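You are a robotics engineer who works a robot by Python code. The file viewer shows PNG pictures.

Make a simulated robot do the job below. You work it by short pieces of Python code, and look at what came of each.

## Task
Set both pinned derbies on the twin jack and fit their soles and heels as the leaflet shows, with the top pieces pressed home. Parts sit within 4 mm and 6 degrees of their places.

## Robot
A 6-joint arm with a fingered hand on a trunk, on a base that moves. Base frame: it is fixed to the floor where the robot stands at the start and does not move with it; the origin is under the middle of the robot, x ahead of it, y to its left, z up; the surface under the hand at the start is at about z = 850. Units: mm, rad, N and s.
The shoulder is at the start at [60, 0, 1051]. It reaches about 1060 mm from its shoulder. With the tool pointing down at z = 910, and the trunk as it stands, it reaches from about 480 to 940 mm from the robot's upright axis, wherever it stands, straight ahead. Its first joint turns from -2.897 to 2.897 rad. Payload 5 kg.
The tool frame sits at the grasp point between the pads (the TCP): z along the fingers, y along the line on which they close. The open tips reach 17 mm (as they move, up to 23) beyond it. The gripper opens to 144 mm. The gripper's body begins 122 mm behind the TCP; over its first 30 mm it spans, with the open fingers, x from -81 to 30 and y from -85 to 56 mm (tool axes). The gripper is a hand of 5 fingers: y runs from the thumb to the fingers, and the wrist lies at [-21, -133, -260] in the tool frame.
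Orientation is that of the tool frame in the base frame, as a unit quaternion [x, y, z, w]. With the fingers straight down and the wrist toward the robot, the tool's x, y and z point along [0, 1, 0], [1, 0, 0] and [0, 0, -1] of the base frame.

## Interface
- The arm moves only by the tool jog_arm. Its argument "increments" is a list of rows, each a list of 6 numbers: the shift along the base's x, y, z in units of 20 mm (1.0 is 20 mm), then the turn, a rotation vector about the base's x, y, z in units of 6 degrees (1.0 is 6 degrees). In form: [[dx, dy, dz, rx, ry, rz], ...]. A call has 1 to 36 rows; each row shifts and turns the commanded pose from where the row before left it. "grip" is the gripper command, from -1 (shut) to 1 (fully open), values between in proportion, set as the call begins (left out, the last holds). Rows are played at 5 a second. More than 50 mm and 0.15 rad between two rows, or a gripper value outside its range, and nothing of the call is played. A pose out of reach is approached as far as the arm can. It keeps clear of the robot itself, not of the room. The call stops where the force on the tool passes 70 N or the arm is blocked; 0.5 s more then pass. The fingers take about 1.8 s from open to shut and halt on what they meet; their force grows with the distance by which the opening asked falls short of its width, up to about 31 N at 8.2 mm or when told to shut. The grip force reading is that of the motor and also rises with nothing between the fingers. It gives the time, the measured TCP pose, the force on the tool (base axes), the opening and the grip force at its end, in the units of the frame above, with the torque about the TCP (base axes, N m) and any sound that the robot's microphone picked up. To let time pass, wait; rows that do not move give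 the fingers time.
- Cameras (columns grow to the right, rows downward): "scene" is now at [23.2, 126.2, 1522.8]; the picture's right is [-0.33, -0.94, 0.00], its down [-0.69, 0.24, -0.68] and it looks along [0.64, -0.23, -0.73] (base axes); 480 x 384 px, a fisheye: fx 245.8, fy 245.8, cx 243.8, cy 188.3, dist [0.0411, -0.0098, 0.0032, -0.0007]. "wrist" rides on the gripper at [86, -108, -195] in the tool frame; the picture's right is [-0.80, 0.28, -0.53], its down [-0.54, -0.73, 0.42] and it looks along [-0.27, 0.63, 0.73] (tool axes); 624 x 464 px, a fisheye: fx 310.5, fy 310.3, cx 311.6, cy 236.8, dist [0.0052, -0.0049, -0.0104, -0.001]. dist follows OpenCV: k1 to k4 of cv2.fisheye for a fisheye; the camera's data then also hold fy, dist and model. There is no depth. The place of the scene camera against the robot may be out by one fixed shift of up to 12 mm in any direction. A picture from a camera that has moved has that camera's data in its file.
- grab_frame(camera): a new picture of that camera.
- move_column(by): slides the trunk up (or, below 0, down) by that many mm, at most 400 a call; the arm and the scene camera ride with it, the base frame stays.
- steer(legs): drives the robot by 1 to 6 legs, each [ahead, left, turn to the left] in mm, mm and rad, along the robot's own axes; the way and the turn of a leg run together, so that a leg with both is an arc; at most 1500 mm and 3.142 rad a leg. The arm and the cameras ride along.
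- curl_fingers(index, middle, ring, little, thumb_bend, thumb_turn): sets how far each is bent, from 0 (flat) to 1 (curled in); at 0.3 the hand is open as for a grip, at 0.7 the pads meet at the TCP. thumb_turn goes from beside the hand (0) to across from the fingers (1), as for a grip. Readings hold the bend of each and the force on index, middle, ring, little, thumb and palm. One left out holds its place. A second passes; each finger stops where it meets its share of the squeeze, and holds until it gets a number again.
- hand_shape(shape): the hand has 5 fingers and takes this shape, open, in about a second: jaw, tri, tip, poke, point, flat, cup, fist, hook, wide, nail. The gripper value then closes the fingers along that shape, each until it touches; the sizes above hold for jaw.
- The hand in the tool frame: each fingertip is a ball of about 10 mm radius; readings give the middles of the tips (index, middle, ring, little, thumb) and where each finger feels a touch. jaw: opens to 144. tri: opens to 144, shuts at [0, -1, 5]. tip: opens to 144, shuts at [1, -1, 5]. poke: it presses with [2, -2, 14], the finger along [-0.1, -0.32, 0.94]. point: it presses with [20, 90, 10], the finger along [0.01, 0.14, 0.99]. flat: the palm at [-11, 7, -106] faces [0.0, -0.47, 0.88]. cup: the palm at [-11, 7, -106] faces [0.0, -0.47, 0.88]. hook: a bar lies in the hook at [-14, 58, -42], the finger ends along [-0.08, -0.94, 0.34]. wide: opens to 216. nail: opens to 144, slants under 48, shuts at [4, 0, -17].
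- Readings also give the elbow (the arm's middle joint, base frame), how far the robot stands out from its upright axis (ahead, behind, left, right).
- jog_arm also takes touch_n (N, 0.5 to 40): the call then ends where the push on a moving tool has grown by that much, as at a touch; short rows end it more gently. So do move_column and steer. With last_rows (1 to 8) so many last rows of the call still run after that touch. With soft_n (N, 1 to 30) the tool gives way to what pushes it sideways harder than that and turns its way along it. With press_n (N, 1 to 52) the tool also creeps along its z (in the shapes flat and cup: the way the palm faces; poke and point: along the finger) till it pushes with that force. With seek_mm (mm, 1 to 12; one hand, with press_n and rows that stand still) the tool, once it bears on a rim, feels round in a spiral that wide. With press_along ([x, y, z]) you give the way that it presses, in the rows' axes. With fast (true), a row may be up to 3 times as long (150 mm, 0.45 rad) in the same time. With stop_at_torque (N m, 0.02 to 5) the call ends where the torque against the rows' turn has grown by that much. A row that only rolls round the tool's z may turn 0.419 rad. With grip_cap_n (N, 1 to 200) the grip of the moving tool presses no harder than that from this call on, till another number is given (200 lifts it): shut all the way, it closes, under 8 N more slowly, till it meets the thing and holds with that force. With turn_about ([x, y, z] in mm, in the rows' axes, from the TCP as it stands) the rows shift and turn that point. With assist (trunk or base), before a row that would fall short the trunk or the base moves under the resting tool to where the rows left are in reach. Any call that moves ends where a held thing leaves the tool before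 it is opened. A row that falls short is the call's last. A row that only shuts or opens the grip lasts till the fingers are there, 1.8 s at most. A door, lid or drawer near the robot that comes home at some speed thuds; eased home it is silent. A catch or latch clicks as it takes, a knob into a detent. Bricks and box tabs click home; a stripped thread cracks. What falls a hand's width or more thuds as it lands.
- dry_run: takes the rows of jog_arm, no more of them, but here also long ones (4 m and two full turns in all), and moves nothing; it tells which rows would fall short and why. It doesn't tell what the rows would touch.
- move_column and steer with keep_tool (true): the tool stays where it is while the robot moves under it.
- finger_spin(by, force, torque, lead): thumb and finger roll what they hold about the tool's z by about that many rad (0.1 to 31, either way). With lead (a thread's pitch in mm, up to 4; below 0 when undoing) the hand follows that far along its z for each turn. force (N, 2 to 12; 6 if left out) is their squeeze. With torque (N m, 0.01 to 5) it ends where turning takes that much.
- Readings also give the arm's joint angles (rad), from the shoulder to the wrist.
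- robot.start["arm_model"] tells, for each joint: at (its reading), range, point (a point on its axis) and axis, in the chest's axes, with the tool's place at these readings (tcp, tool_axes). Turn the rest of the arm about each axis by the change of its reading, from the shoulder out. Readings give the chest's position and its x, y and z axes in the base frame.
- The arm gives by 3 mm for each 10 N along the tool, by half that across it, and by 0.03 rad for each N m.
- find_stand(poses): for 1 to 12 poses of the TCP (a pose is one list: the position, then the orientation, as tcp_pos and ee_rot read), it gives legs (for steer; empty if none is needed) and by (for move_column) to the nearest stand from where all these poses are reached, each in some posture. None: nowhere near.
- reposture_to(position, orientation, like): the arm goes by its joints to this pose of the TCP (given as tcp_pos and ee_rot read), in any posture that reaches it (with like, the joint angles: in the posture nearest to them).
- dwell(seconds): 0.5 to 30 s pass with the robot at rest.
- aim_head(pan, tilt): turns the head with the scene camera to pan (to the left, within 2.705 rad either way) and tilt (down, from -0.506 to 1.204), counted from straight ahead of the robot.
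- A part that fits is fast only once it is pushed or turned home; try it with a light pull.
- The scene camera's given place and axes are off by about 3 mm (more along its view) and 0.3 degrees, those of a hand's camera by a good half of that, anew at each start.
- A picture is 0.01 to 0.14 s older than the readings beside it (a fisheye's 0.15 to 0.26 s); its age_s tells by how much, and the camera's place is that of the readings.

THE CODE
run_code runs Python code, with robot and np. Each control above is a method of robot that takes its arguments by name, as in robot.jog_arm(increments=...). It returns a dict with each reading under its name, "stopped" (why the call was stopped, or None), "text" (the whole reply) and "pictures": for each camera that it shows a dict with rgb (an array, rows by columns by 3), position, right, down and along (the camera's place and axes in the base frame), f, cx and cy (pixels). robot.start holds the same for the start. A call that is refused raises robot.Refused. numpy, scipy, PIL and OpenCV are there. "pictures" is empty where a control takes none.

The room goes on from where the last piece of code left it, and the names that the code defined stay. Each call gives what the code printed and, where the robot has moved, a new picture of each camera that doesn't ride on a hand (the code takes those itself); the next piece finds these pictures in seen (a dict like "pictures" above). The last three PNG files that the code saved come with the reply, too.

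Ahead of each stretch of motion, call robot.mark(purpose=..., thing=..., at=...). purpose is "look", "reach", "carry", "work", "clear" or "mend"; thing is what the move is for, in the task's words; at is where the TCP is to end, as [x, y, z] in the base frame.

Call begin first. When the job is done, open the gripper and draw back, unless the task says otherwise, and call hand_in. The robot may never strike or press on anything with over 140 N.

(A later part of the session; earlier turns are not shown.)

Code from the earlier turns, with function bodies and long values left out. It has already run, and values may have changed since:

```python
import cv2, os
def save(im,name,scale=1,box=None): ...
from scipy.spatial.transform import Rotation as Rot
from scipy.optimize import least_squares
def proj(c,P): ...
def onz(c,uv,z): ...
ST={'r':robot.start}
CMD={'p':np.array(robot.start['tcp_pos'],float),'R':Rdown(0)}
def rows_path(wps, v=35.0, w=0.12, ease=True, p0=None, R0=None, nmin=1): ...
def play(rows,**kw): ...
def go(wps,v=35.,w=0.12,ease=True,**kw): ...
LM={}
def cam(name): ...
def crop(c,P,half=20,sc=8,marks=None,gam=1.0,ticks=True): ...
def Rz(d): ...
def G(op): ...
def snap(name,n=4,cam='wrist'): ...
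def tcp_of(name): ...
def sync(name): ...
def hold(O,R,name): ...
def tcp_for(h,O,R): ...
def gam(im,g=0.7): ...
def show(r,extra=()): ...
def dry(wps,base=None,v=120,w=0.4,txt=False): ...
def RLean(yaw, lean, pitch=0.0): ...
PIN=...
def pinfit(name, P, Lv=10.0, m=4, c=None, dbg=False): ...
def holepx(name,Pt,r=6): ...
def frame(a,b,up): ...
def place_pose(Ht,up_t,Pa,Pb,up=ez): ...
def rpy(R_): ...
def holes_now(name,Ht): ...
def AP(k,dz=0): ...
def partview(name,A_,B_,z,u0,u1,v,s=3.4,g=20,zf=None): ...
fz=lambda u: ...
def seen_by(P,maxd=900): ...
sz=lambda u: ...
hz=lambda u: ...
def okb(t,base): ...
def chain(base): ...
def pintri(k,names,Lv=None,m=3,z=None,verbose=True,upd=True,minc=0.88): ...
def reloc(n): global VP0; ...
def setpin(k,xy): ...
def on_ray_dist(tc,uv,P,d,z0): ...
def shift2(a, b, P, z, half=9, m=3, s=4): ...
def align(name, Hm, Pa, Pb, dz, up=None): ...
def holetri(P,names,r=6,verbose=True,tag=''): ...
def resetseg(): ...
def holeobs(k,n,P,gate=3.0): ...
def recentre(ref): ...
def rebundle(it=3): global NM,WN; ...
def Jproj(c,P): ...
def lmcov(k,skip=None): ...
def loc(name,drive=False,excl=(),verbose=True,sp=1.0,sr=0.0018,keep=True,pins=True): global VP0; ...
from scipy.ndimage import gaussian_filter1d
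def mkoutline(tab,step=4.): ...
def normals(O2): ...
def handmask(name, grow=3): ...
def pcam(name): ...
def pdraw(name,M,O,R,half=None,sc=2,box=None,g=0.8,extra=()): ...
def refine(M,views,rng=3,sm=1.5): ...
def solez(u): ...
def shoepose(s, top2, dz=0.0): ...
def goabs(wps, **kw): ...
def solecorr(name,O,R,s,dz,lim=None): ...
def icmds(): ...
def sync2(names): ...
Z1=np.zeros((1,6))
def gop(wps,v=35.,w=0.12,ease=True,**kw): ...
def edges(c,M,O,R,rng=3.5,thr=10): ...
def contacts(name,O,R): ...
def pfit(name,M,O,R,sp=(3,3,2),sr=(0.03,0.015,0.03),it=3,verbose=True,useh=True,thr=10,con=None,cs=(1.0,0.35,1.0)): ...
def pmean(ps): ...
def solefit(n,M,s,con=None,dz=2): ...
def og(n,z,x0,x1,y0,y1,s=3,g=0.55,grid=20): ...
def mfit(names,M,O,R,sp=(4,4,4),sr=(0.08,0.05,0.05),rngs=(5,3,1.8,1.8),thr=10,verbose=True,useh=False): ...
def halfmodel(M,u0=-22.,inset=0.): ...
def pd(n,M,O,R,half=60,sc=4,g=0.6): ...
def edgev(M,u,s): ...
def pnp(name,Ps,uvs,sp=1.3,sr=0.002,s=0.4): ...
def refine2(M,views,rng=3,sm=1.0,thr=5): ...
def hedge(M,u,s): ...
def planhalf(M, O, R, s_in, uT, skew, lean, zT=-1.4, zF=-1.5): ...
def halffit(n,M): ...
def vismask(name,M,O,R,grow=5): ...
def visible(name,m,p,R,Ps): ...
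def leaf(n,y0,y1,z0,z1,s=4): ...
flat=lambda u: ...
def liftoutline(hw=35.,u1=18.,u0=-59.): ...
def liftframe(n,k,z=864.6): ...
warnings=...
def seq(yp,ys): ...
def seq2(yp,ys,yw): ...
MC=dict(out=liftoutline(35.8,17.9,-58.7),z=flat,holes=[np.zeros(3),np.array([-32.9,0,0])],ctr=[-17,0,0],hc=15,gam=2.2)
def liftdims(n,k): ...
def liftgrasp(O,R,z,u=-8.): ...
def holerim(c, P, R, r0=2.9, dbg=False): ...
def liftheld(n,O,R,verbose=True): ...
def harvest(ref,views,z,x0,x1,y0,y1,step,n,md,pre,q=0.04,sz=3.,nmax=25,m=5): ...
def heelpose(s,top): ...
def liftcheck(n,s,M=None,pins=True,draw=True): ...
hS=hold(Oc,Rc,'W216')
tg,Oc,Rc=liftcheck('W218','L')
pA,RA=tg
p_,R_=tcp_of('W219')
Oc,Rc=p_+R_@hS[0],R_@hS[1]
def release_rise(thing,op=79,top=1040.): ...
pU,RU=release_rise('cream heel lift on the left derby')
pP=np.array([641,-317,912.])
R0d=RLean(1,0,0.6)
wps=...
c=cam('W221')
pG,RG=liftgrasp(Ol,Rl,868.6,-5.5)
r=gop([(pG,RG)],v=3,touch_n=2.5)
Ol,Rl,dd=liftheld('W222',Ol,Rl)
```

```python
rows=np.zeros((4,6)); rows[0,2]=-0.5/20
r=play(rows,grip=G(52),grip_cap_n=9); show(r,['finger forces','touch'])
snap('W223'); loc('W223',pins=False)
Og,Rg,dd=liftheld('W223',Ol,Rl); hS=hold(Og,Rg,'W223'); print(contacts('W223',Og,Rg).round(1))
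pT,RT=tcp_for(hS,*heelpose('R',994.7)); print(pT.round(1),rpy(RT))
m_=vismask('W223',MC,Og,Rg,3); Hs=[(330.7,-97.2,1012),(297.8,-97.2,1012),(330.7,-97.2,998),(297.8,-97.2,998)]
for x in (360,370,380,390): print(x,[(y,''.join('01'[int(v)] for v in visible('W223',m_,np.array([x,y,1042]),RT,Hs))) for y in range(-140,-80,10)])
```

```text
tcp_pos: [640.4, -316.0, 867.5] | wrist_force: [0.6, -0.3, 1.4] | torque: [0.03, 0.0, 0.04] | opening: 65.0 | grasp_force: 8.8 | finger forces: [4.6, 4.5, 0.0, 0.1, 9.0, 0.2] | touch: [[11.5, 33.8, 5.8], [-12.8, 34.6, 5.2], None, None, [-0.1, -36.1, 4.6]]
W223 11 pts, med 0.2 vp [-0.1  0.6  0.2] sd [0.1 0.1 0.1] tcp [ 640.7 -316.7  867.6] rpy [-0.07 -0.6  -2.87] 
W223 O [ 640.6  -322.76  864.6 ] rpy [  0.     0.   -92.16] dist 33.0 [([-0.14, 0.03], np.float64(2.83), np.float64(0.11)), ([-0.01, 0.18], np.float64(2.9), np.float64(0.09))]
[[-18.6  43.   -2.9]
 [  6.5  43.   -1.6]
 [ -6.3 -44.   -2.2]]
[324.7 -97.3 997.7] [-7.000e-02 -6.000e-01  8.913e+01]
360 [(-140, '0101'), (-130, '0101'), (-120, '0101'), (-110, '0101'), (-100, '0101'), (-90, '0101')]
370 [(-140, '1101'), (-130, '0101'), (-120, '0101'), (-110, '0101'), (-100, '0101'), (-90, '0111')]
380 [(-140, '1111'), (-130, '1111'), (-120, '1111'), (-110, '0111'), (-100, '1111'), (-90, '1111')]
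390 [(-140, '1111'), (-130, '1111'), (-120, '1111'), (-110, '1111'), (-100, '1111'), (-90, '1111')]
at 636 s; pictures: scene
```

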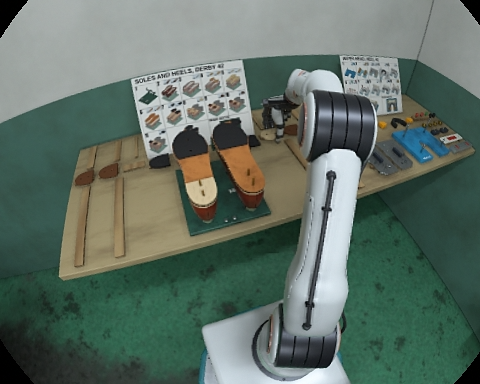

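```python
def carry_lift(thing,s,top,names,via):
    global pT,RT
    sync2(names); p0=CMD['p'].copy(); R0_=CMD['R'].copy()
    pT,RT=tcp_for(hS,*heelpose(s,top))
    robot.mark(purpose='carry',thing=thing,at=pT.round(0).tolist())
    wps=[(np.array(a,float),RT if b is None else RLean(b,0,0.6)) for a,b in via]
    t=dry([(p0+[0,0,16],R0_)]+wps+[(pT+[0,0,30],RT),(pT,RT)]); print(t)
    assert t.startswith('every')
    rows=np.vstack([rows_path([(p0+[-1,0,16],R0_)],v=8,ease=False),rows_path(wps,v=32,w=0.13,p0=p0+[-1,0,16],R0=R0_),Z1])
    r=play(rows); show(r,['finger forces']); return r
def viewpins(n,s,M=None,Lv=12):
    global hS
    snap(n); loc(n,excl=(s+'3',s+'4'))
    p_,R_=tcp_of(n); O0=p_+R_@hS[0]; O,R,dd=liftheld(n,O0,R_@hS[1]); print('in hand moved',((O-O0)@R).round(2)); hS=hold(O,R,n)
    c=cam(n); out={}
    for k in (s+'3',s+'4'):
        o=pinfit(n,PIN[k],Lv,m=3); out[k]=None if o is None else onz(c,o[0],PIN[k][2])
        print(k,PIN[k].round(1),None if o is None else (out[k].round(1),round(o[1],2)))
    save(pdraw(n,M or MC,O,R,g=0.8),'a.png')
    save(np.hstack([crop(c,AP(k,-6),half=14,sc=12,marks=[([AP(k),AP(k,-15)],(255,0,0),'l'),(AP(k),(0,255,0))],gam=0.7) for k in (s+'3',s+'4')]),'b.png')
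    return out
r=carry_lift('cream heel lift for the right derby','R',994.7,['W222','W223'],[((600,-305,950),10),((480,-215,1035),55),((386,-122,1043),None)])
out=viewpins('W224','R')
```

```text
every row is in reach
tcp_pos: [386.7, -123.1, 1044.0] | wrist_force: [0.4, -0.4, -1.0] | torque: [-0.01, 0.01, 0.02] | opening: 64.9 | grasp_force: 8.7 | finger forces: [4.2, 4.4, 0.1, 0.0, 8.6, 0.0]
W224 18 pts, med 0.08 vp [ 0.8  0.1 -1.2] sd [0.2 0.2 0.3] tcp [ 388.  -122.7 1041.8] rpy [ 5.000e-02 -6.000e-01  8.923e+01] pL3[-0.0, 0.1] pL4[-0.1, -0.3]
W224 O [ 393.66 -122.89 1038.87] rpy [-0.    0.11 -0.17] dist 32.99 [([0.22, -0.08], np.float64(2.8), np.float64(0.05)), ([0.11, -0.15], np.float64(2.81), np.float64(0.07))]
in hand moved [-0.33 -0.25  0.  ]
R3 [ 330.7  -97.2 1010.8] (array([ 330.8,  -98.2, 1010.8]), np.float64(0.99))
R4 [ 297.8  -97.1 1009.7] (array([ 298.1,  -97.6, 1009.7]), np.float64(0.98))
at 640 s; pictures: scene, a.png, b.png
```

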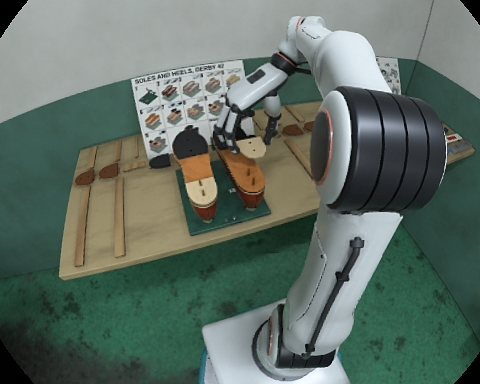

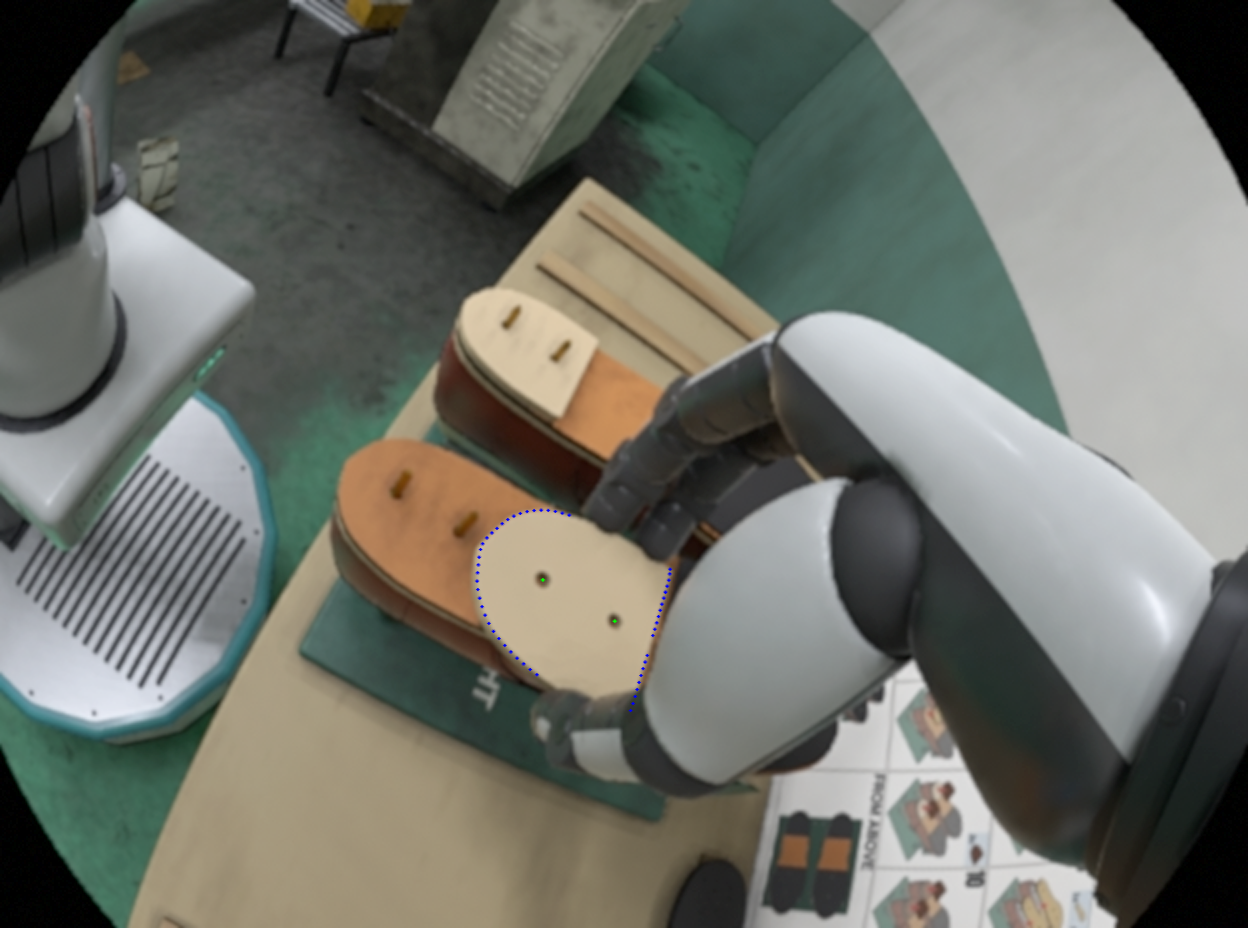

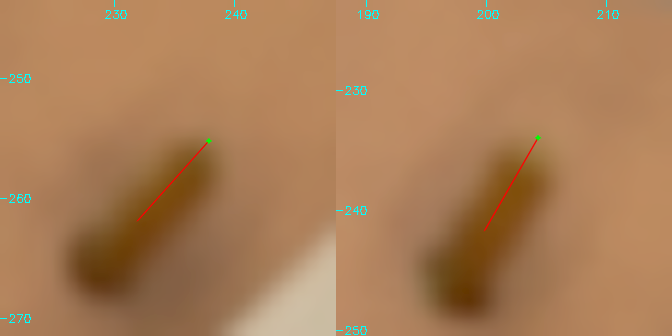

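```python
PIN['R3']=np.array([330.8,-97.7,1010.0]); PIN['R4']=np.array([298.0,-97.5,1009.8])
for k in ('R3','R4'): LM['p'+k]['P']=PIN[k].copy()
def hover(n_prev,n,s,top=1022.,M=None):
    sync(n_prev); pH,RH=tcp_for(hS,*heelpose(s,top)); d=CMD['p']-pH; d[2]=0; d=d/np.linalg.norm(d)*3
    r=gop([(pH+d+[0,0,12],RH),(pH+[0,0,5],RH),(pH,RH)],v=14); show(r)
    snap(n); return liftcheck(n,s,M)
tg,Oc,Rc=hover('W224','W225','R')
```

```text
tcp_pos: [323.2, -97.8, 1025.3] | wrist_force: [0.4, 0.0, -0.3] | torque: [-0.03, 0.0, 0.0] | opening: 64.9 | grasp_force: 9.1
W225 11 pts, med 0.1 vp [0.6 0.7 0.8] sd [0.3 0.3 0.4] tcp [ 324.4  -97.5 1025.6] rpy [ 6.000e-02 -6.000e-01  8.915e+01] pL4[0.1, -0.2]
W225 O [ 330.11  -97.71 1022.61] rpy [-0.    0.13 -0.29] dist 32.99 [([0.23, -0.02], np.float64(2.78), np.float64(0.05)), ([0.15, -0.03], np.float64(2.8), np.float64(0.06))]
in hand moved [ 0.04 -0.   -0.  ] | shift [0.79 0.02] turn -0.06 top 1022.6
at 642 s; pictures: scene, a.png, b.png
```

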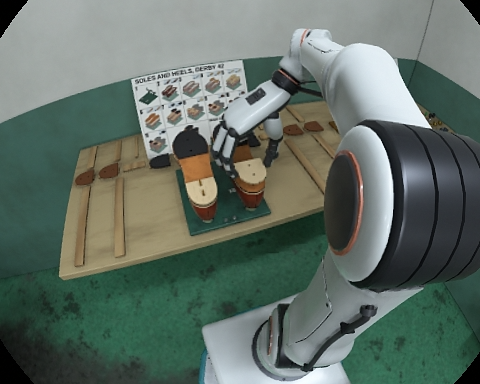

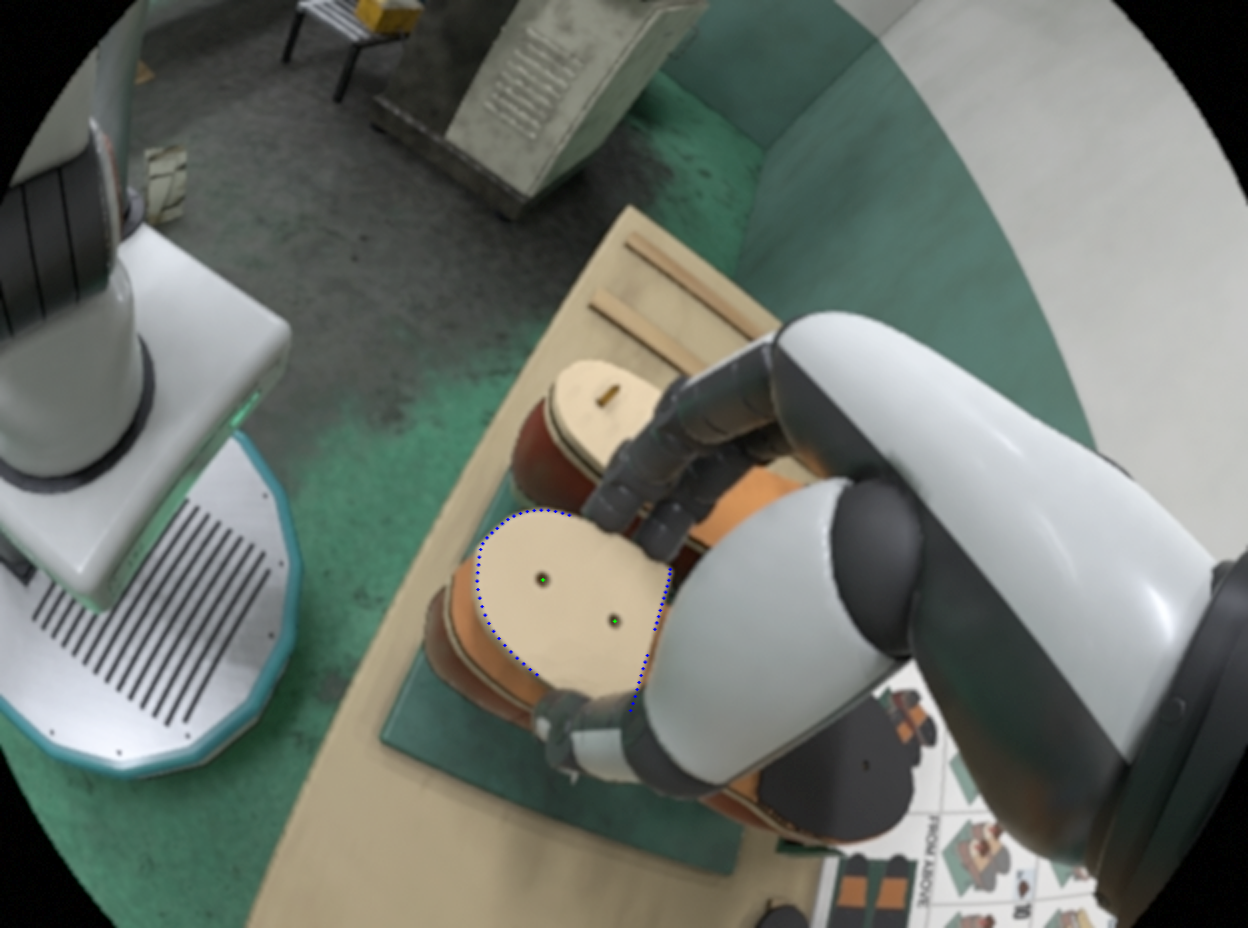

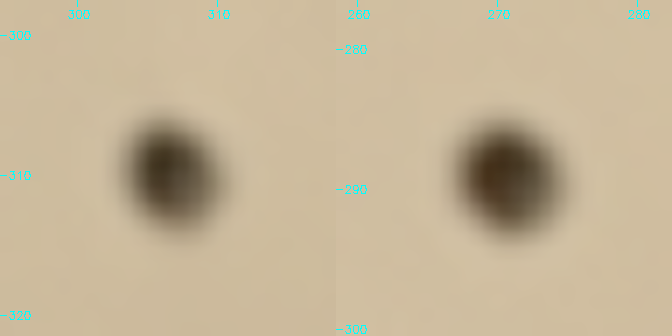

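```python
def seat(n_prev,n,s,tg,Oc,top,M=None,over=2.5,tn=3.5):
    sync(n_prev); pA,RA=tg; dz=Oc[2]-top+over
    r=go([(pA+[0,0,-2],RA),(pA+[0,0,-dz],RA)],v=2.5,ease=False,touch_n=tn); show(r,['finger forces','touch'])
    snap(n); loc(n,excl=(s+'3',s+'4'))
    p_,R_=tcp_of(n); O,R=p_+R_@hS[0],R_@hS[1]; print('lift at',O.round(1),'seat',top)
    save(crop(cam(n),[280,305],half=80,sc=5,gam=0.75),'b.png'); return O,R
Oc,Rc=seat('W225','W226','R',tg,Oc,994.7)
```

```text
stopped: stopped in row 13: the force on the tool changed by as much as was asked; the commanded pose now lies on the row's line, as far along as the tool got | tcp_pos: [324.7, -95.8, 999.3] | wrist_force: [0.6, 0.3, 1.0] | torque: [-0.02, -0.04, -0.01] | opening: 64.6 | grasp_force: 9.2 | finger forces: [4.7, 4.6, 0.0, 0.0, 8.5, 0.0] | touch: [[11.3, 34.4, 4.9], [-13.4, 34.4, 5.9], None, None, [-0.6, -35.5, 4.3]]
W226 9 pts, med 0.12 vp [ 0.3 -0.3 -0.4] sd [0.3 0.3 0.4] tcp [324.6 -97.3 998.2] rpy [ 0.1  -0.58 89.18] pL4[0.2, -0.2]
lift at [330.3 -97.5 995.2] seat 994.7
at 645 s; pictures: scene, b.png
```

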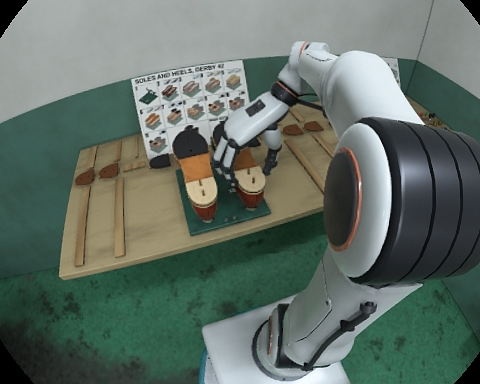

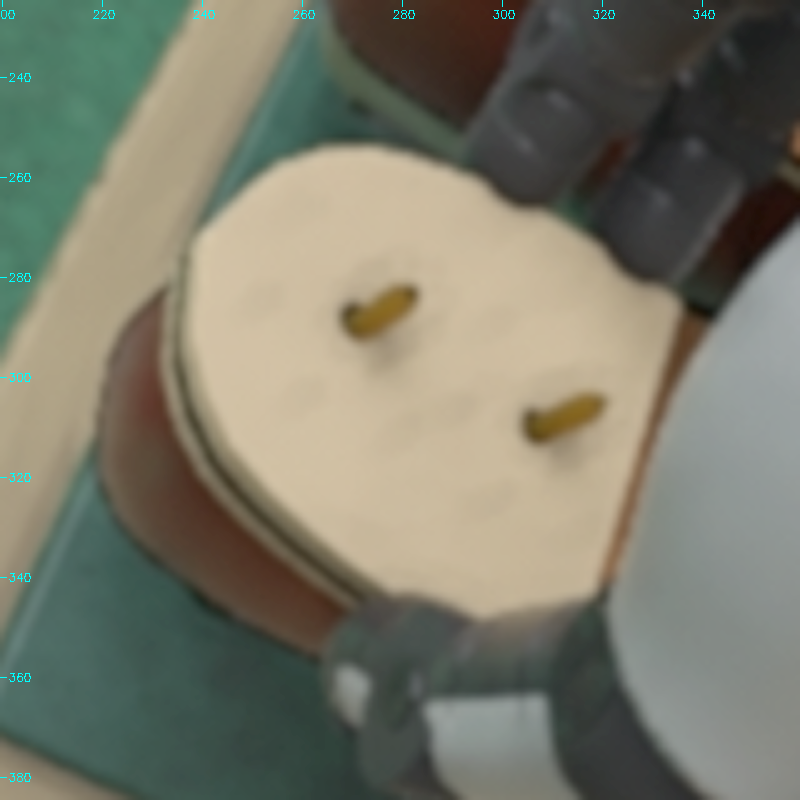

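```python
def leave_and_reach(thing_done,thing,n_prev,n_up,s,top_done,via,pP,RP,n_new,op=78,M=None):
    sync(n_prev); pU,RU=release_rise(thing_done,op)
    wps=[(np.array(a,float),RLean(b,0,0.6)) for a,b in via]+[(np.array(pP,float),RP)]
    t=dry([(pU,RU)]+wps); print(t); assert t.startswith('every')
    r=go([(pU,RU)],v=16,ease=False); show(r)
    snap(n_up); loc(n_up,excl=(s+'3',s+'4'))
    for k in (s+'3',s+'4'):
        o=pinfit(n_up,PIN[k],max(4,min(12,1010-top_done-2)),m=3); print(k,PIN[k].round(1),None if o is None else (onz(cam(n_up),o[0],PIN[k][2]).round(1),round(o[1],2)))
    save(pd(n_up,M or MC,*heelpose(s,top_done),half=70,sc=5,g=0.8),'b.png')
    robot.mark(purpose='reach',thing=thing,at=[round(pP[0]),round(pP[1]),868])
    r=gop(wps,v=38,w=0.13); show(r,['fingertips'])
    snap(n_new); loc(n_new,pins=False)
leave_and_reach('cream heel lift on the right derby','first brown heel lift for the right derby','W226','W227','R',995,[((410,-200,1055),62),((545,-350,1010),15),((628,-410,948),0)],(641,-415,912),RLean(-1,0,0.6),'W228')
Ol,Rl,dd=liftheld('W228',np.array([642.8,-422.1,864.6]),Rz(-90))
liftdims('W228','Rb')
MB=dict(out=liftoutline(34.8,17.8,-57.8),z=flat,holes=[np.zeros(3),np.array([-33.,0,0])],ctr=[-17,0,0],hc=10,gam=2.2)
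save(pdraw('W228',MB,Ol,Rl,g=0.8),'a.png')
```

```text
tcp_pos: [324.8, -96.0, 999.0] | wrist_force: [-0.6, 0.4, 0.6] | torque: [0.03, 0.01, -0.01] | opening: 77.8 | grasp_force: 0.1 | finger forces: [0.0, 0.0, 0.0, 0.1, 0.0, 0.0]
every row is in reach
tcp_pos: [324.2, -97.5, 1041.3] | wrist_force: [0.0, 0.0, -0.4] | torque: [-0.02, 0.02, -0.02] | opening: 77.8 | grasp_force: 0.0
W227 10 pts, med 0.15 vp [-0.  -0.  -4.8] sd [0.4 0.5 0.6] tcp [ 323.9  -98.5 1036.2] rpy [ 0.25 -0.55 89.29] pL4[-0.6, 1.4]
R3 [ 330.8  -97.7 1010. ] (array([ 331.3,  -97.4, 1010. ]), np.float64(0.99))
R4 [ 298.   -97.5 1009.8] (array([ 298.1,  -97.3, 1009.8]), np.float64(0.98))
tcp_pos: [639.4, -412.3, 912.9] | wrist_force: [0.0, 0.5, -0.6] | torque: [-0.01, 0.02, -0.01] | opening: 77.9 | grasp_force: 0.1 | fingertips: [[12.9, 48.3, 5.4], [-12.4, 49.0, 5.3], [-35.5, -10.5, -79.0], [-51.1, -12.3, -87.8], [0.5, -51.2, 5.0]]
W228 9 pts, med 0.15 vp [ 0.5 -1.  -1. ] sd [0.2 0.2 0.2] tcp [ 639.7 -413.7  912. ] rpy [ 0.08 -0.53 -1.29] 
W228 O [ 642.75 -421.57  864.6 ] rpy [  0.     0.   -90.27] dist 32.91 [([-1.06, -0.5], np.float64(3.2), np.float64(0.18)), ([-0.09, -0.13], np.float64(3.02), np.float64(0.08))]
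Rb W228 holes 33.9 {'end': 0.2, 'breast': -0.1, '+v': 0.1, '-v': 3.0, '+q': 1.4, '-q': 1.6} cam [ -96. -108.  241.]
at 652 s; pictures: scene, b.png, a.png
```

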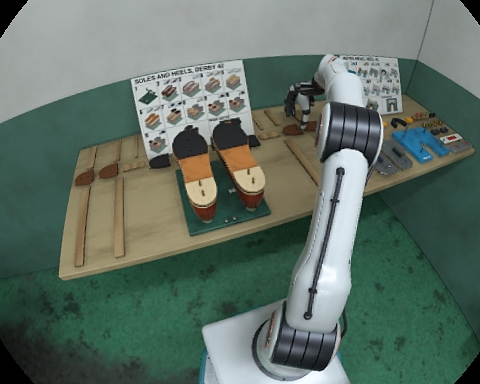

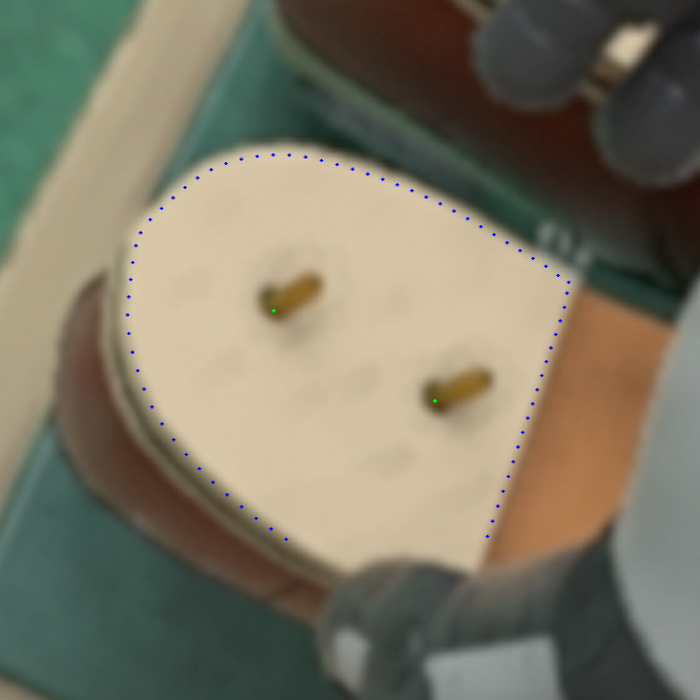

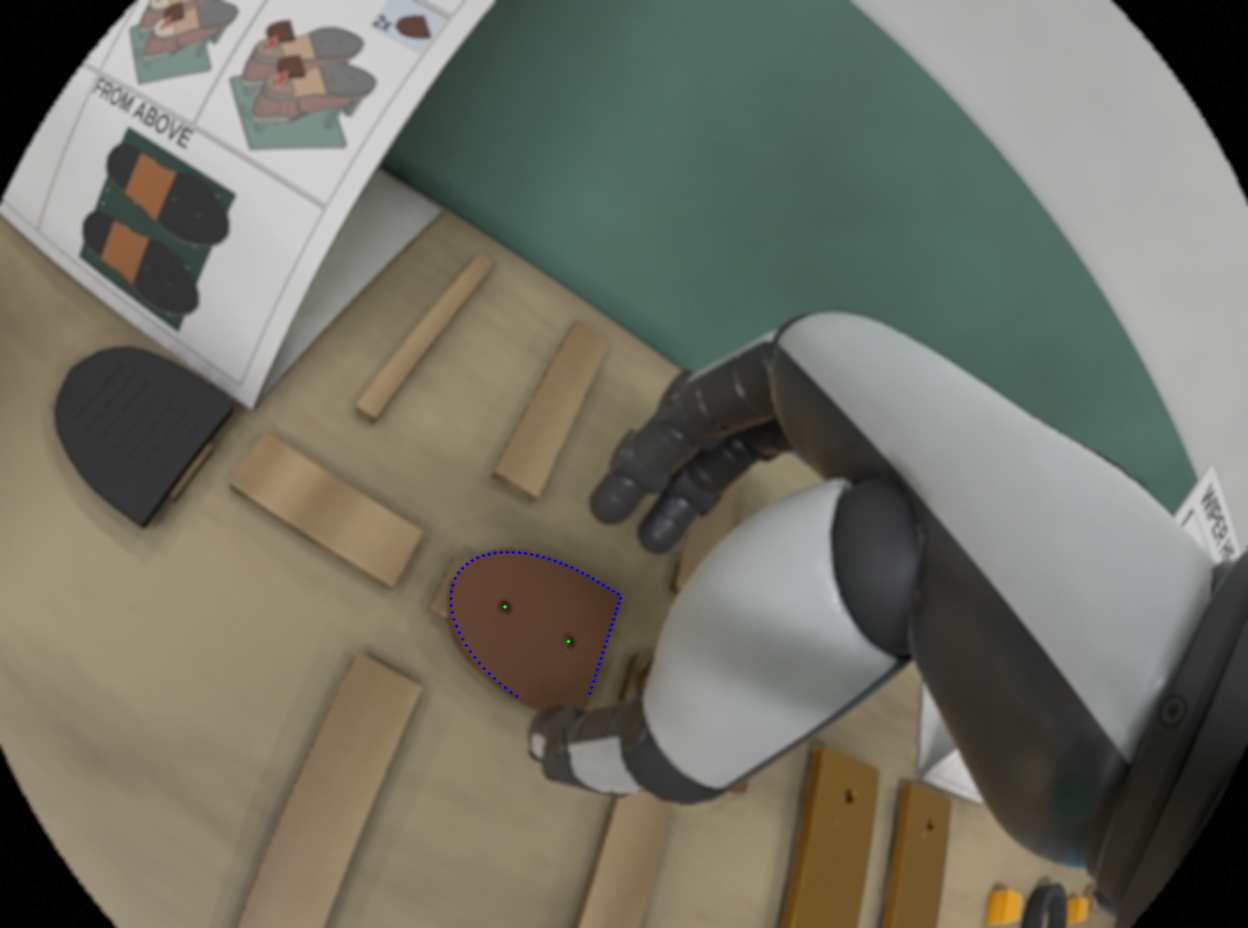

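```python
def descend(n_prev,n,O,R,u=-7.,z=868.6):
    pG,RG=liftgrasp(O,R,z,u); sync(n_prev)
    r=go([(pG+[0,0,22],RG),(pG+[0,0,9],RG)],v=16); show(r)
    r=gop([(pG,RG)],v=3,touch_n=2.5); show(r,['touch'])
    snap(n); loc(n,pins=False)
    O,R,dd=liftheld(n,O,R); ct=contacts(n,O,R); print(ct.round(1)); return O,R,ct
def closeon(n,O,R,dz=0.,M=None):
    global hS
    rows=np.zeros((4,6)); rows[0,2]=dz/20
    r=play(rows,grip=G(52),grip_cap_n=9); show(r,['finger forces','touch'])
    snap(n); loc(n,pins=False)
    O,R,dd=liftheld(n,O,R); hS=hold(O,R,n); print(contacts(n,O,R).round(1))
    save(pd(n,M or MB,O,R,half=70,sc=5,g=0.7),'a.png'); return O,R
Ol,Rl,ct=descend('W228','W229',np.array([642.8,-422.0,864.6]),Rz(-90.2))
LM['Rb3']['gone']=LM['Rb4']['gone']=True
if ST['r']['stopped'] is None and -3.2<ct[:,2].mean()<1.0:
    Og,Rg=closeon('W230',Ol,Rl,dz=float(np.clip(-1.3-ct[:,2].mean(),-1.5,1.5)))
```

```text
tcp_pos: [644.8, -417.0, 877.2] | wrist_force: [-0.7, 0.1, -0.2] | torque: [0.01, 0.02, 0.04] | opening: 77.9 | grasp_force: 0.1
tcp_pos: [644.4, -414.9, 869.8] | wrist_force: [0.3, -0.3, 0.0] | torque: [0.01, 0.0, 0.02] | opening: 77.9 | grasp_force: 0.0
W229 5 pts, med 0.26 vp [-0.  -0.2  0. ] sd [0.2 0.1 0.2] tcp [ 644.1 -415.8  869.8] rpy [ 0.07 -0.75 -1.27] 
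W229 O [ 642.83 -421.66  864.6 ] rpy [  0.     0.   -89.73] dist 33.14 [([-0.69, -0.39], np.float64(3.03), np.float64(0.2)), ([-0.64, -0.72], np.float64(3.24), np.float64(0.19))]
[[-17.5  50.    0.5]
 [  7.9  50.    0.6]
 [ -7.7 -49.8  -0.4]]
tcp_pos: [644.4, -417.2, 868.9] | wrist_force: [0.1, 0.2, -0.3] | torque: [0.03, 0.01, -0.03] | opening: 63.0 | grasp_force: 8.8 | finger forces: [4.2, 4.3, 0.0, 0.1, 8.2, 0.0] | touch: [[12.0, 32.9, 6.3], [-12.4, 33.9, 5.1], None, None, [0.0, -35.1, 3.4]]
W230 3 pts, med 0.09 vp [-0.8  0.6  0.5] sd [0.2 0.4 0.2] tcp [ 643.3 -416.1  868. ] rpy [ 0.16 -0.6  -1.18] 
W230 O [ 644.05 -422.45  864.6 ] rpy [  0.     0.   -89.89] dist 33.29 [([-0.68, -0.31], np.float64(3.01), np.float64(0.37)), ([-0.66, -0.61], np.float64(3.1), np.float64(0.17))]
[[-18.2  39.9  -1.8]
 [  7.4  41.5  -1.9]
 [ -6.9 -44.9  -1.1]]
at 656 s; pictures: scene, a.png
```

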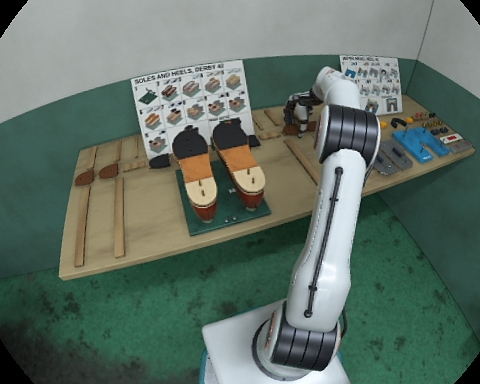

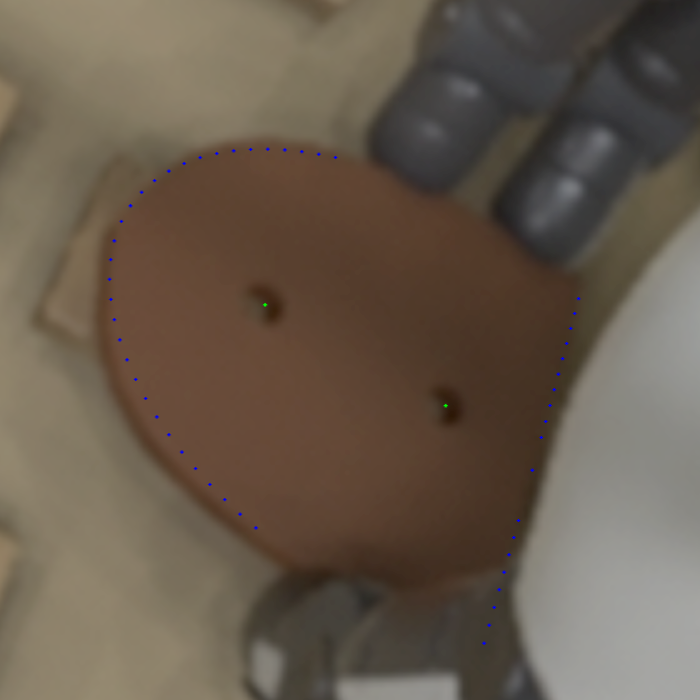

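```python
views=[]
for n in ['W211','W212','W214','W202']:
    O,R,dd=liftheld(n,np.array([643.1,307.3,864.6]),Rz(-90)); views.append((n,O,R))
save(np.hstack([crop(cam(n),O+R@np.array([-16,0,0]),half=60,sc=4,gam=0.6) for n,O,R in views[:2]]),'b.png')
for th in (0,5,6.5,8):
    M_=dict(out=liftoutline(34.8,17.8,-57.8),z=flat,holes=[np.zeros(3),np.array([-33.,0,0])],ctr=[-17,0,0],hc=10,gam=1.6,th=th)
    res=[]
    for n,O,R in views:
        c=pcam(n); o,w_=edges(c,M_,O,R,rng=4,thr=2); N2=normals(M_['out']); Q3=np.c_[M_['out'],np.zeros(len(N2))]; d=(c['position']-O)@R-Q3; fac=np.sum(N2*d[:,:2],1)
        o=o+np.where(fac>0,-th*fac/(d[:,2]+th),0); oo=M_['out']
        sel=[(N2[:,0]<-0.95),(N2[:,0]>0.95),(N2[:,1]>0.95)&(oo[:,0]<12),(N2[:,1]<-0.95)&(oo[:,0]<12)]
        with warnings.catch_warnings():
            warnings.simplefilter('ignore'); res.append([round(float(np.nanmedian(o[m])),1) for m in sel])
    print(th,res)
```

```text
W211 O [643.07 307.3  864.6 ] rpy [  0.   0. -90.] dist 32.94 [([-0.11, -0.23], np.float64(3.14), np.float64(0.12)), ([-0.05, 0.05], np.float64(2.98), np.float64(0.09))]
W212 O [642.99 307.36 864.6 ] rpy [  0.     0.   -89.88] dist 32.95 [([0.08, -0.37], np.float64(3.16), np.float64(0.1)), ([0.24, -0.5], np.float64(3.16), np.float64(0.09))]
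W214 O [642.9  307.33 864.6 ] rpy [  0.     0.   -90.06] dist 32.82 [([-0.04, -0.34], np.float64(3.1), np.float64(0.09)), ([0.29, -0.17], np.float64(3.06), np.float64(0.04))]
W202 O [643.09 307.58 864.6 ] rpy [  0.    0.  -89.9] dist 33.01 [([-0.02, -0.0], np.float64(3.05), np.float64(0.14)), ([-0.02, -0.01], np.float64(2.95), np.float64(0.07))]
0 [[-0.1, 0.4, -0.4, 1.5], [-0.1, -0.1, 0.9, 1.8], [-0.1, -0.1, 0.9, 1.8], [-0.8, 0.5, -0.1, 0.6]]
5 [[-0.1, 0.4, -0.4, 0.0], [-0.1, -0.1, 0.9, 0.1], [-0.1, -0.1, 0.9, 0.0], [-3.2, 0.5, -0.1, -0.4]]
6.5 [[-0.1, 0.4, -0.4, -0.4], [-0.1, -0.1, 0.9, -0.4], [-0.1, -0.1, 0.9, -0.5], [-3.9, 0.5, -0.1, -0.6]]
8 [[-0.1, 0.4, -0.4, -0.8], [-0.1, -0.1, 0.9, -0.9], [-0.1, -0.1, 0.9, -1.0], [-4.7, 0.5, -0.1, -0.9]]
at 656 s; pictures: b.png
```

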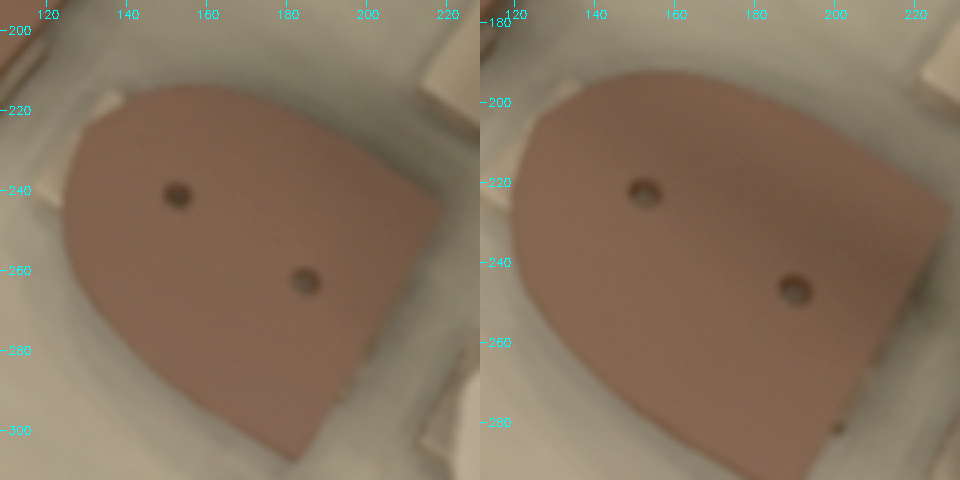

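```python
import inspect
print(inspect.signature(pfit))
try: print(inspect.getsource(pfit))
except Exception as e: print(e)
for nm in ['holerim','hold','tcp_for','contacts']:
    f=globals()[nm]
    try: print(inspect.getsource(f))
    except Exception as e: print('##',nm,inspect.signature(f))
MB['th']=5.5; MB['gam']=1.6
p_,R_=tcp_of('W230'); O0,R00=p_+R_@hS[0],R_@hS[1]
print(O0, rpy(R00) if False else Rot.from_matrix(R00).as_euler('xyz',degrees=True))
```

```text
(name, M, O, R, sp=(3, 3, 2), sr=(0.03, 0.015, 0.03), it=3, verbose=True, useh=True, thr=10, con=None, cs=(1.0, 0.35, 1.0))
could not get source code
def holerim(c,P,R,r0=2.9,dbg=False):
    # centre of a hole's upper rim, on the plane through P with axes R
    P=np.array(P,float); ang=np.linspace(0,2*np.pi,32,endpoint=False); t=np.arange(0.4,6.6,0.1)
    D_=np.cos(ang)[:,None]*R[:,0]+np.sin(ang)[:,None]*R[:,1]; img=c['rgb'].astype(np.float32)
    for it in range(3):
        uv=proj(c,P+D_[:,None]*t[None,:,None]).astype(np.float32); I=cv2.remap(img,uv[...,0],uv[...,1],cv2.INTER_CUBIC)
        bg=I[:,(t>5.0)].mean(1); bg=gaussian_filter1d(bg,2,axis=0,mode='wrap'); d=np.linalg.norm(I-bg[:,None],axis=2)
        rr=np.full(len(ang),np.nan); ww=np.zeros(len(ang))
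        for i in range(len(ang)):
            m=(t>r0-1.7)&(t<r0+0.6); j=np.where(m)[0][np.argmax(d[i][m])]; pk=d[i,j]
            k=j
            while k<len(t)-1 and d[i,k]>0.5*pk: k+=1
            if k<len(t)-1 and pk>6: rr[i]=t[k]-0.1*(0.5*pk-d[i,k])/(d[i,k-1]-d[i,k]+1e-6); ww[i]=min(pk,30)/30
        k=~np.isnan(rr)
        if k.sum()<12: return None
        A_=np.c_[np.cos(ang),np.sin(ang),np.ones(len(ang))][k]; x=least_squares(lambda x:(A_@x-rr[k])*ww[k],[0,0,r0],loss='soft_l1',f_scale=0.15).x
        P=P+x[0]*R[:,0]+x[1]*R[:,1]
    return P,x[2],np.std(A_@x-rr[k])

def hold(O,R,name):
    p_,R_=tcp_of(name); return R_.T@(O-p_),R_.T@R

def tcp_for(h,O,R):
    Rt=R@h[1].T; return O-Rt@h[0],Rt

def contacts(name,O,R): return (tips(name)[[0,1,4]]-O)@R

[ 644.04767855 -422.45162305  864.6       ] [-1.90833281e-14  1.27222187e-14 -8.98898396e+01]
at 656 s; pictures: none, as the robot has not moved
```

```python
out=pfit('W230',MB,O0,R00,sp=(3,3,0.3),sr=(0.005,0.005,0.02),useh=False,thr=2)
print(out[0], Rot.from_matrix(out[1]).as_euler('xyz',degrees=True), len(out))
O1,R1=out[0],out[1]
print(contacts('W230',O1,R1).round(1))
save(pd('W230',MB,O1,R1,half=80,sc=5,g=0.6),'a.png')
save(gam(cam('W230')['rgb'],0.7),'b.png')
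```

```text
W230 edges 17 med 0.25 holes [] chg [0.8 2.7 0. ] [-0.   0.  -0.4] O [ 646.6 -423.3  864.6] rpy [-2.00e-02  2.00e-02 -9.03e+01] 
[ 646.63857663 -423.26859304  864.60604726] [-1.58403893e-02  1.72459053e-02 -9.03029695e+01] 2
[[-19.3  37.2  -1.8]
 [  6.3  38.9  -1.9]
 [ -7.3 -47.5  -1.1]]
at 656 s; pictures: a.png, b.png
```

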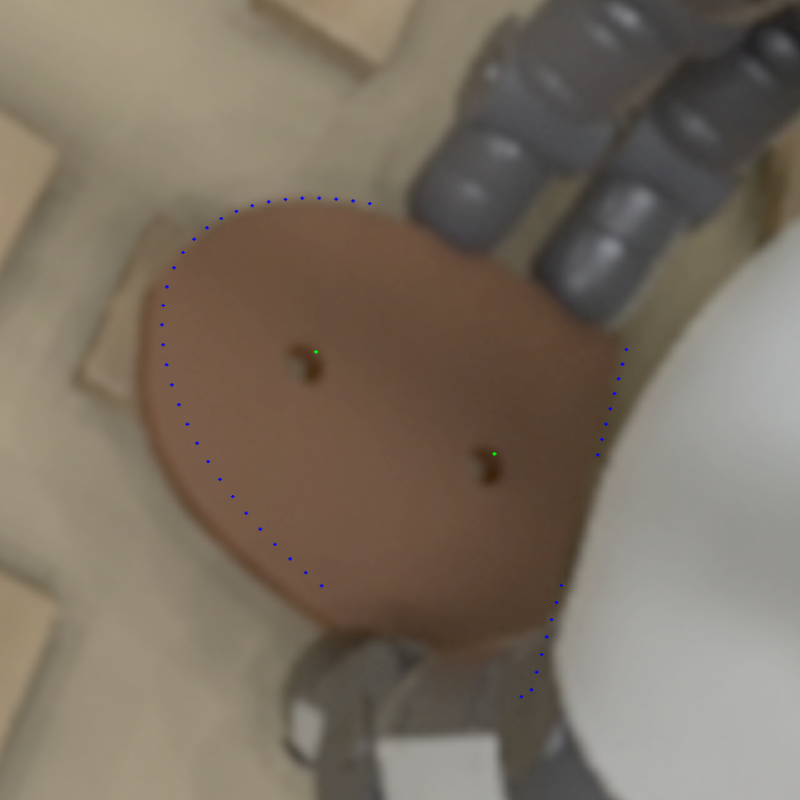

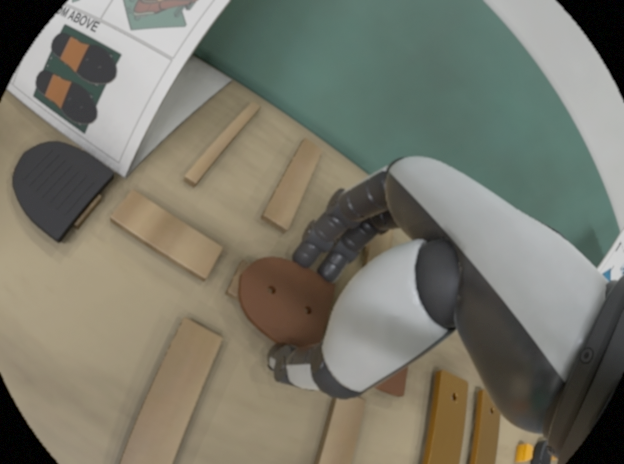

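```python
def chroma(n):
    im=cv2.GaussianBlur(cam(n)['rgb'].astype(np.float32),(0,0),0.6)
    return im
def silfit(n,M,O,R,th=5.6,feat=None,rng=5.,dbg=True,sp=3.,sr=0.03,free_z=False,minc=6.,excl=None):
    # silhouette fit by colour step along the normals; returns O,R
    c=pcam(n); im=chroma(n); o=M['out']; N2=normals(o); O=np.array(O,float); R=np.array(R,float)
    F=(im[...,0]-im[...,1]*1.0) if feat is None else feat(im)
    t=np.arange(-rng,rng+.01,0.2)
    for it in range(4):
        Nw=np.c_[N2,np.zeros(len(o))]@R.T; P=O+np.c_[o,np.zeros(len(o))]@R.T
        facing=((c['position']-P)*Nw).sum(1)>0
        P=P-np.where(facing,th,0)[:,None]*R[:,2]
        uv=proj(c,P[:,None]+t[None,:,None]*Nw[:,None]).astype(np.float32)
        I=cv2.remap(F,uv[...,0],uv[...,1],cv2.INTER_LINEAR); hm=cv2.remap(c['hm'].astype(np.uint8),uv[...,0],uv[...,1],cv2.INTER_NEAREST)
        off=np.full(len(o),np.nan); w=np.zeros(len(o))
        for i in range(len(o)):
            if hm[i][abs(t)<3].any(): continue
            if excl is not None and excl(o[i]): continue
            g=-gaussian_filter1d(I[i],3,order=1); g[hm[i]>0]=0; j=np.argmax(g)
            if j<3 or j>len(t)-4: continue
            con=I[i][max(j-10,0)]-I[i][min(j+10,len(t)-1)]
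            if con<minc: continue
            k=slice(max(j-6,0),j+7); gg=np.clip(g[k]-0.4*g[j],0,None); off[i]=(gg*t[k]).sum()/gg.sum(); w[i]=1
        k=w>0; ctr=np.array(M['ctr'][:2])
        A_=np.c_[N2,N2[:,1]*(o[:,0]-ctr[0])-N2[:,0]*(o[:,1]-ctr[1]),np.ones(len(o))][k]
        x=least_squares(lambda x:np.r_[(A_@x-off[k]),x[0]/sp*0.3,x[1]/sp*0.3,x[2]/sr*0.3,x[3]/0.5*0.3],[0,0,0,0],loss='soft_l1',f_scale=0.4).x
        C_=O+R@np.r_[ctr,0]+R@np.r_[x[:2],0]; R=R@Rz(np.degrees(x[2])); O=C_-R@np.r_[ctr,0]
        rng=max(3.,rng-1); t=np.arange(-rng,rng+.01,0.2)
    res=A_@x-off[k]
    if dbg: print(n,'sil n',k.sum(),'rms',res.std().round(2),'grow',x[3].round(2),'O',O.round(2),'yaw',np.degrees(np.arctan2(R[1,0],R[0,0])).round(2))
    return O,R
print(len(MB['out']),MB['ctr'])
for th in (5,5.6,6.2): O1,R1=silfit('W230',MB,O0-[1.4,-0.7,0],R00,th=th)
O1,R1=silfit('W230',MB,O0-[1.4,-0.7,0],R00,th=5.6)
print(contacts('W230',O1,R1).round(1))
c=pcam('W230'); circ=lambda q:O1+(np.array(q)+2.85*np.c_[np.cos(np.linspace(0,6.29,24)),np.sin(np.linspace(0,6.29,24)),np.zeros(24)])@R1.T
u=proj(c,O1+R1@np.array(MB['ctr'],float)); 
save(pdraw('W230',MB,O1,R1,sc=7,g=0.6,box=(int(u[0])-60,int(u[1])-60,int(u[0])+60,int(u[1])+60),extra=[circ([0,0,0]),circ([-33,0,0])]),'a.png')
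im=chroma('W230'); save(cv2.resize(np.clip((im[...,0]-im[...,1])*6,0,255).astype(np.uint8)[int(u[1])-60:int(u[1])+60,int(u[0])-60:int(u[0])+60],None,fx=6,fy=6,interpolation=cv2.INTER_CUBIC)[...,None].repeat(3,2),'b.png')
```

```text
84 [-17, 0, 0]
W230 sil n 33 rms 0.48 grow 1.43 O [ 646.61 -423.61  864.6 ] yaw -84.28
W230 sil n 33 rms 0.49 grow 1.36 O [ 646.69 -423.65  864.6 ] yaw -84.47
W230 sil n 33 rms 0.53 grow 1.29 O [ 646.62 -423.62  864.6 ] yaw -85.07
W230 sil n 33 rms 0.49 grow 1.36 O [ 646.69 -423.65  864.6 ] yaw -84.47
[[-15.8  39.   -1.8]
 [  9.8  38.1  -1.9]
 [-12.5 -46.5  -1.1]]
at 656 s; pictures: a.png, b.png
```

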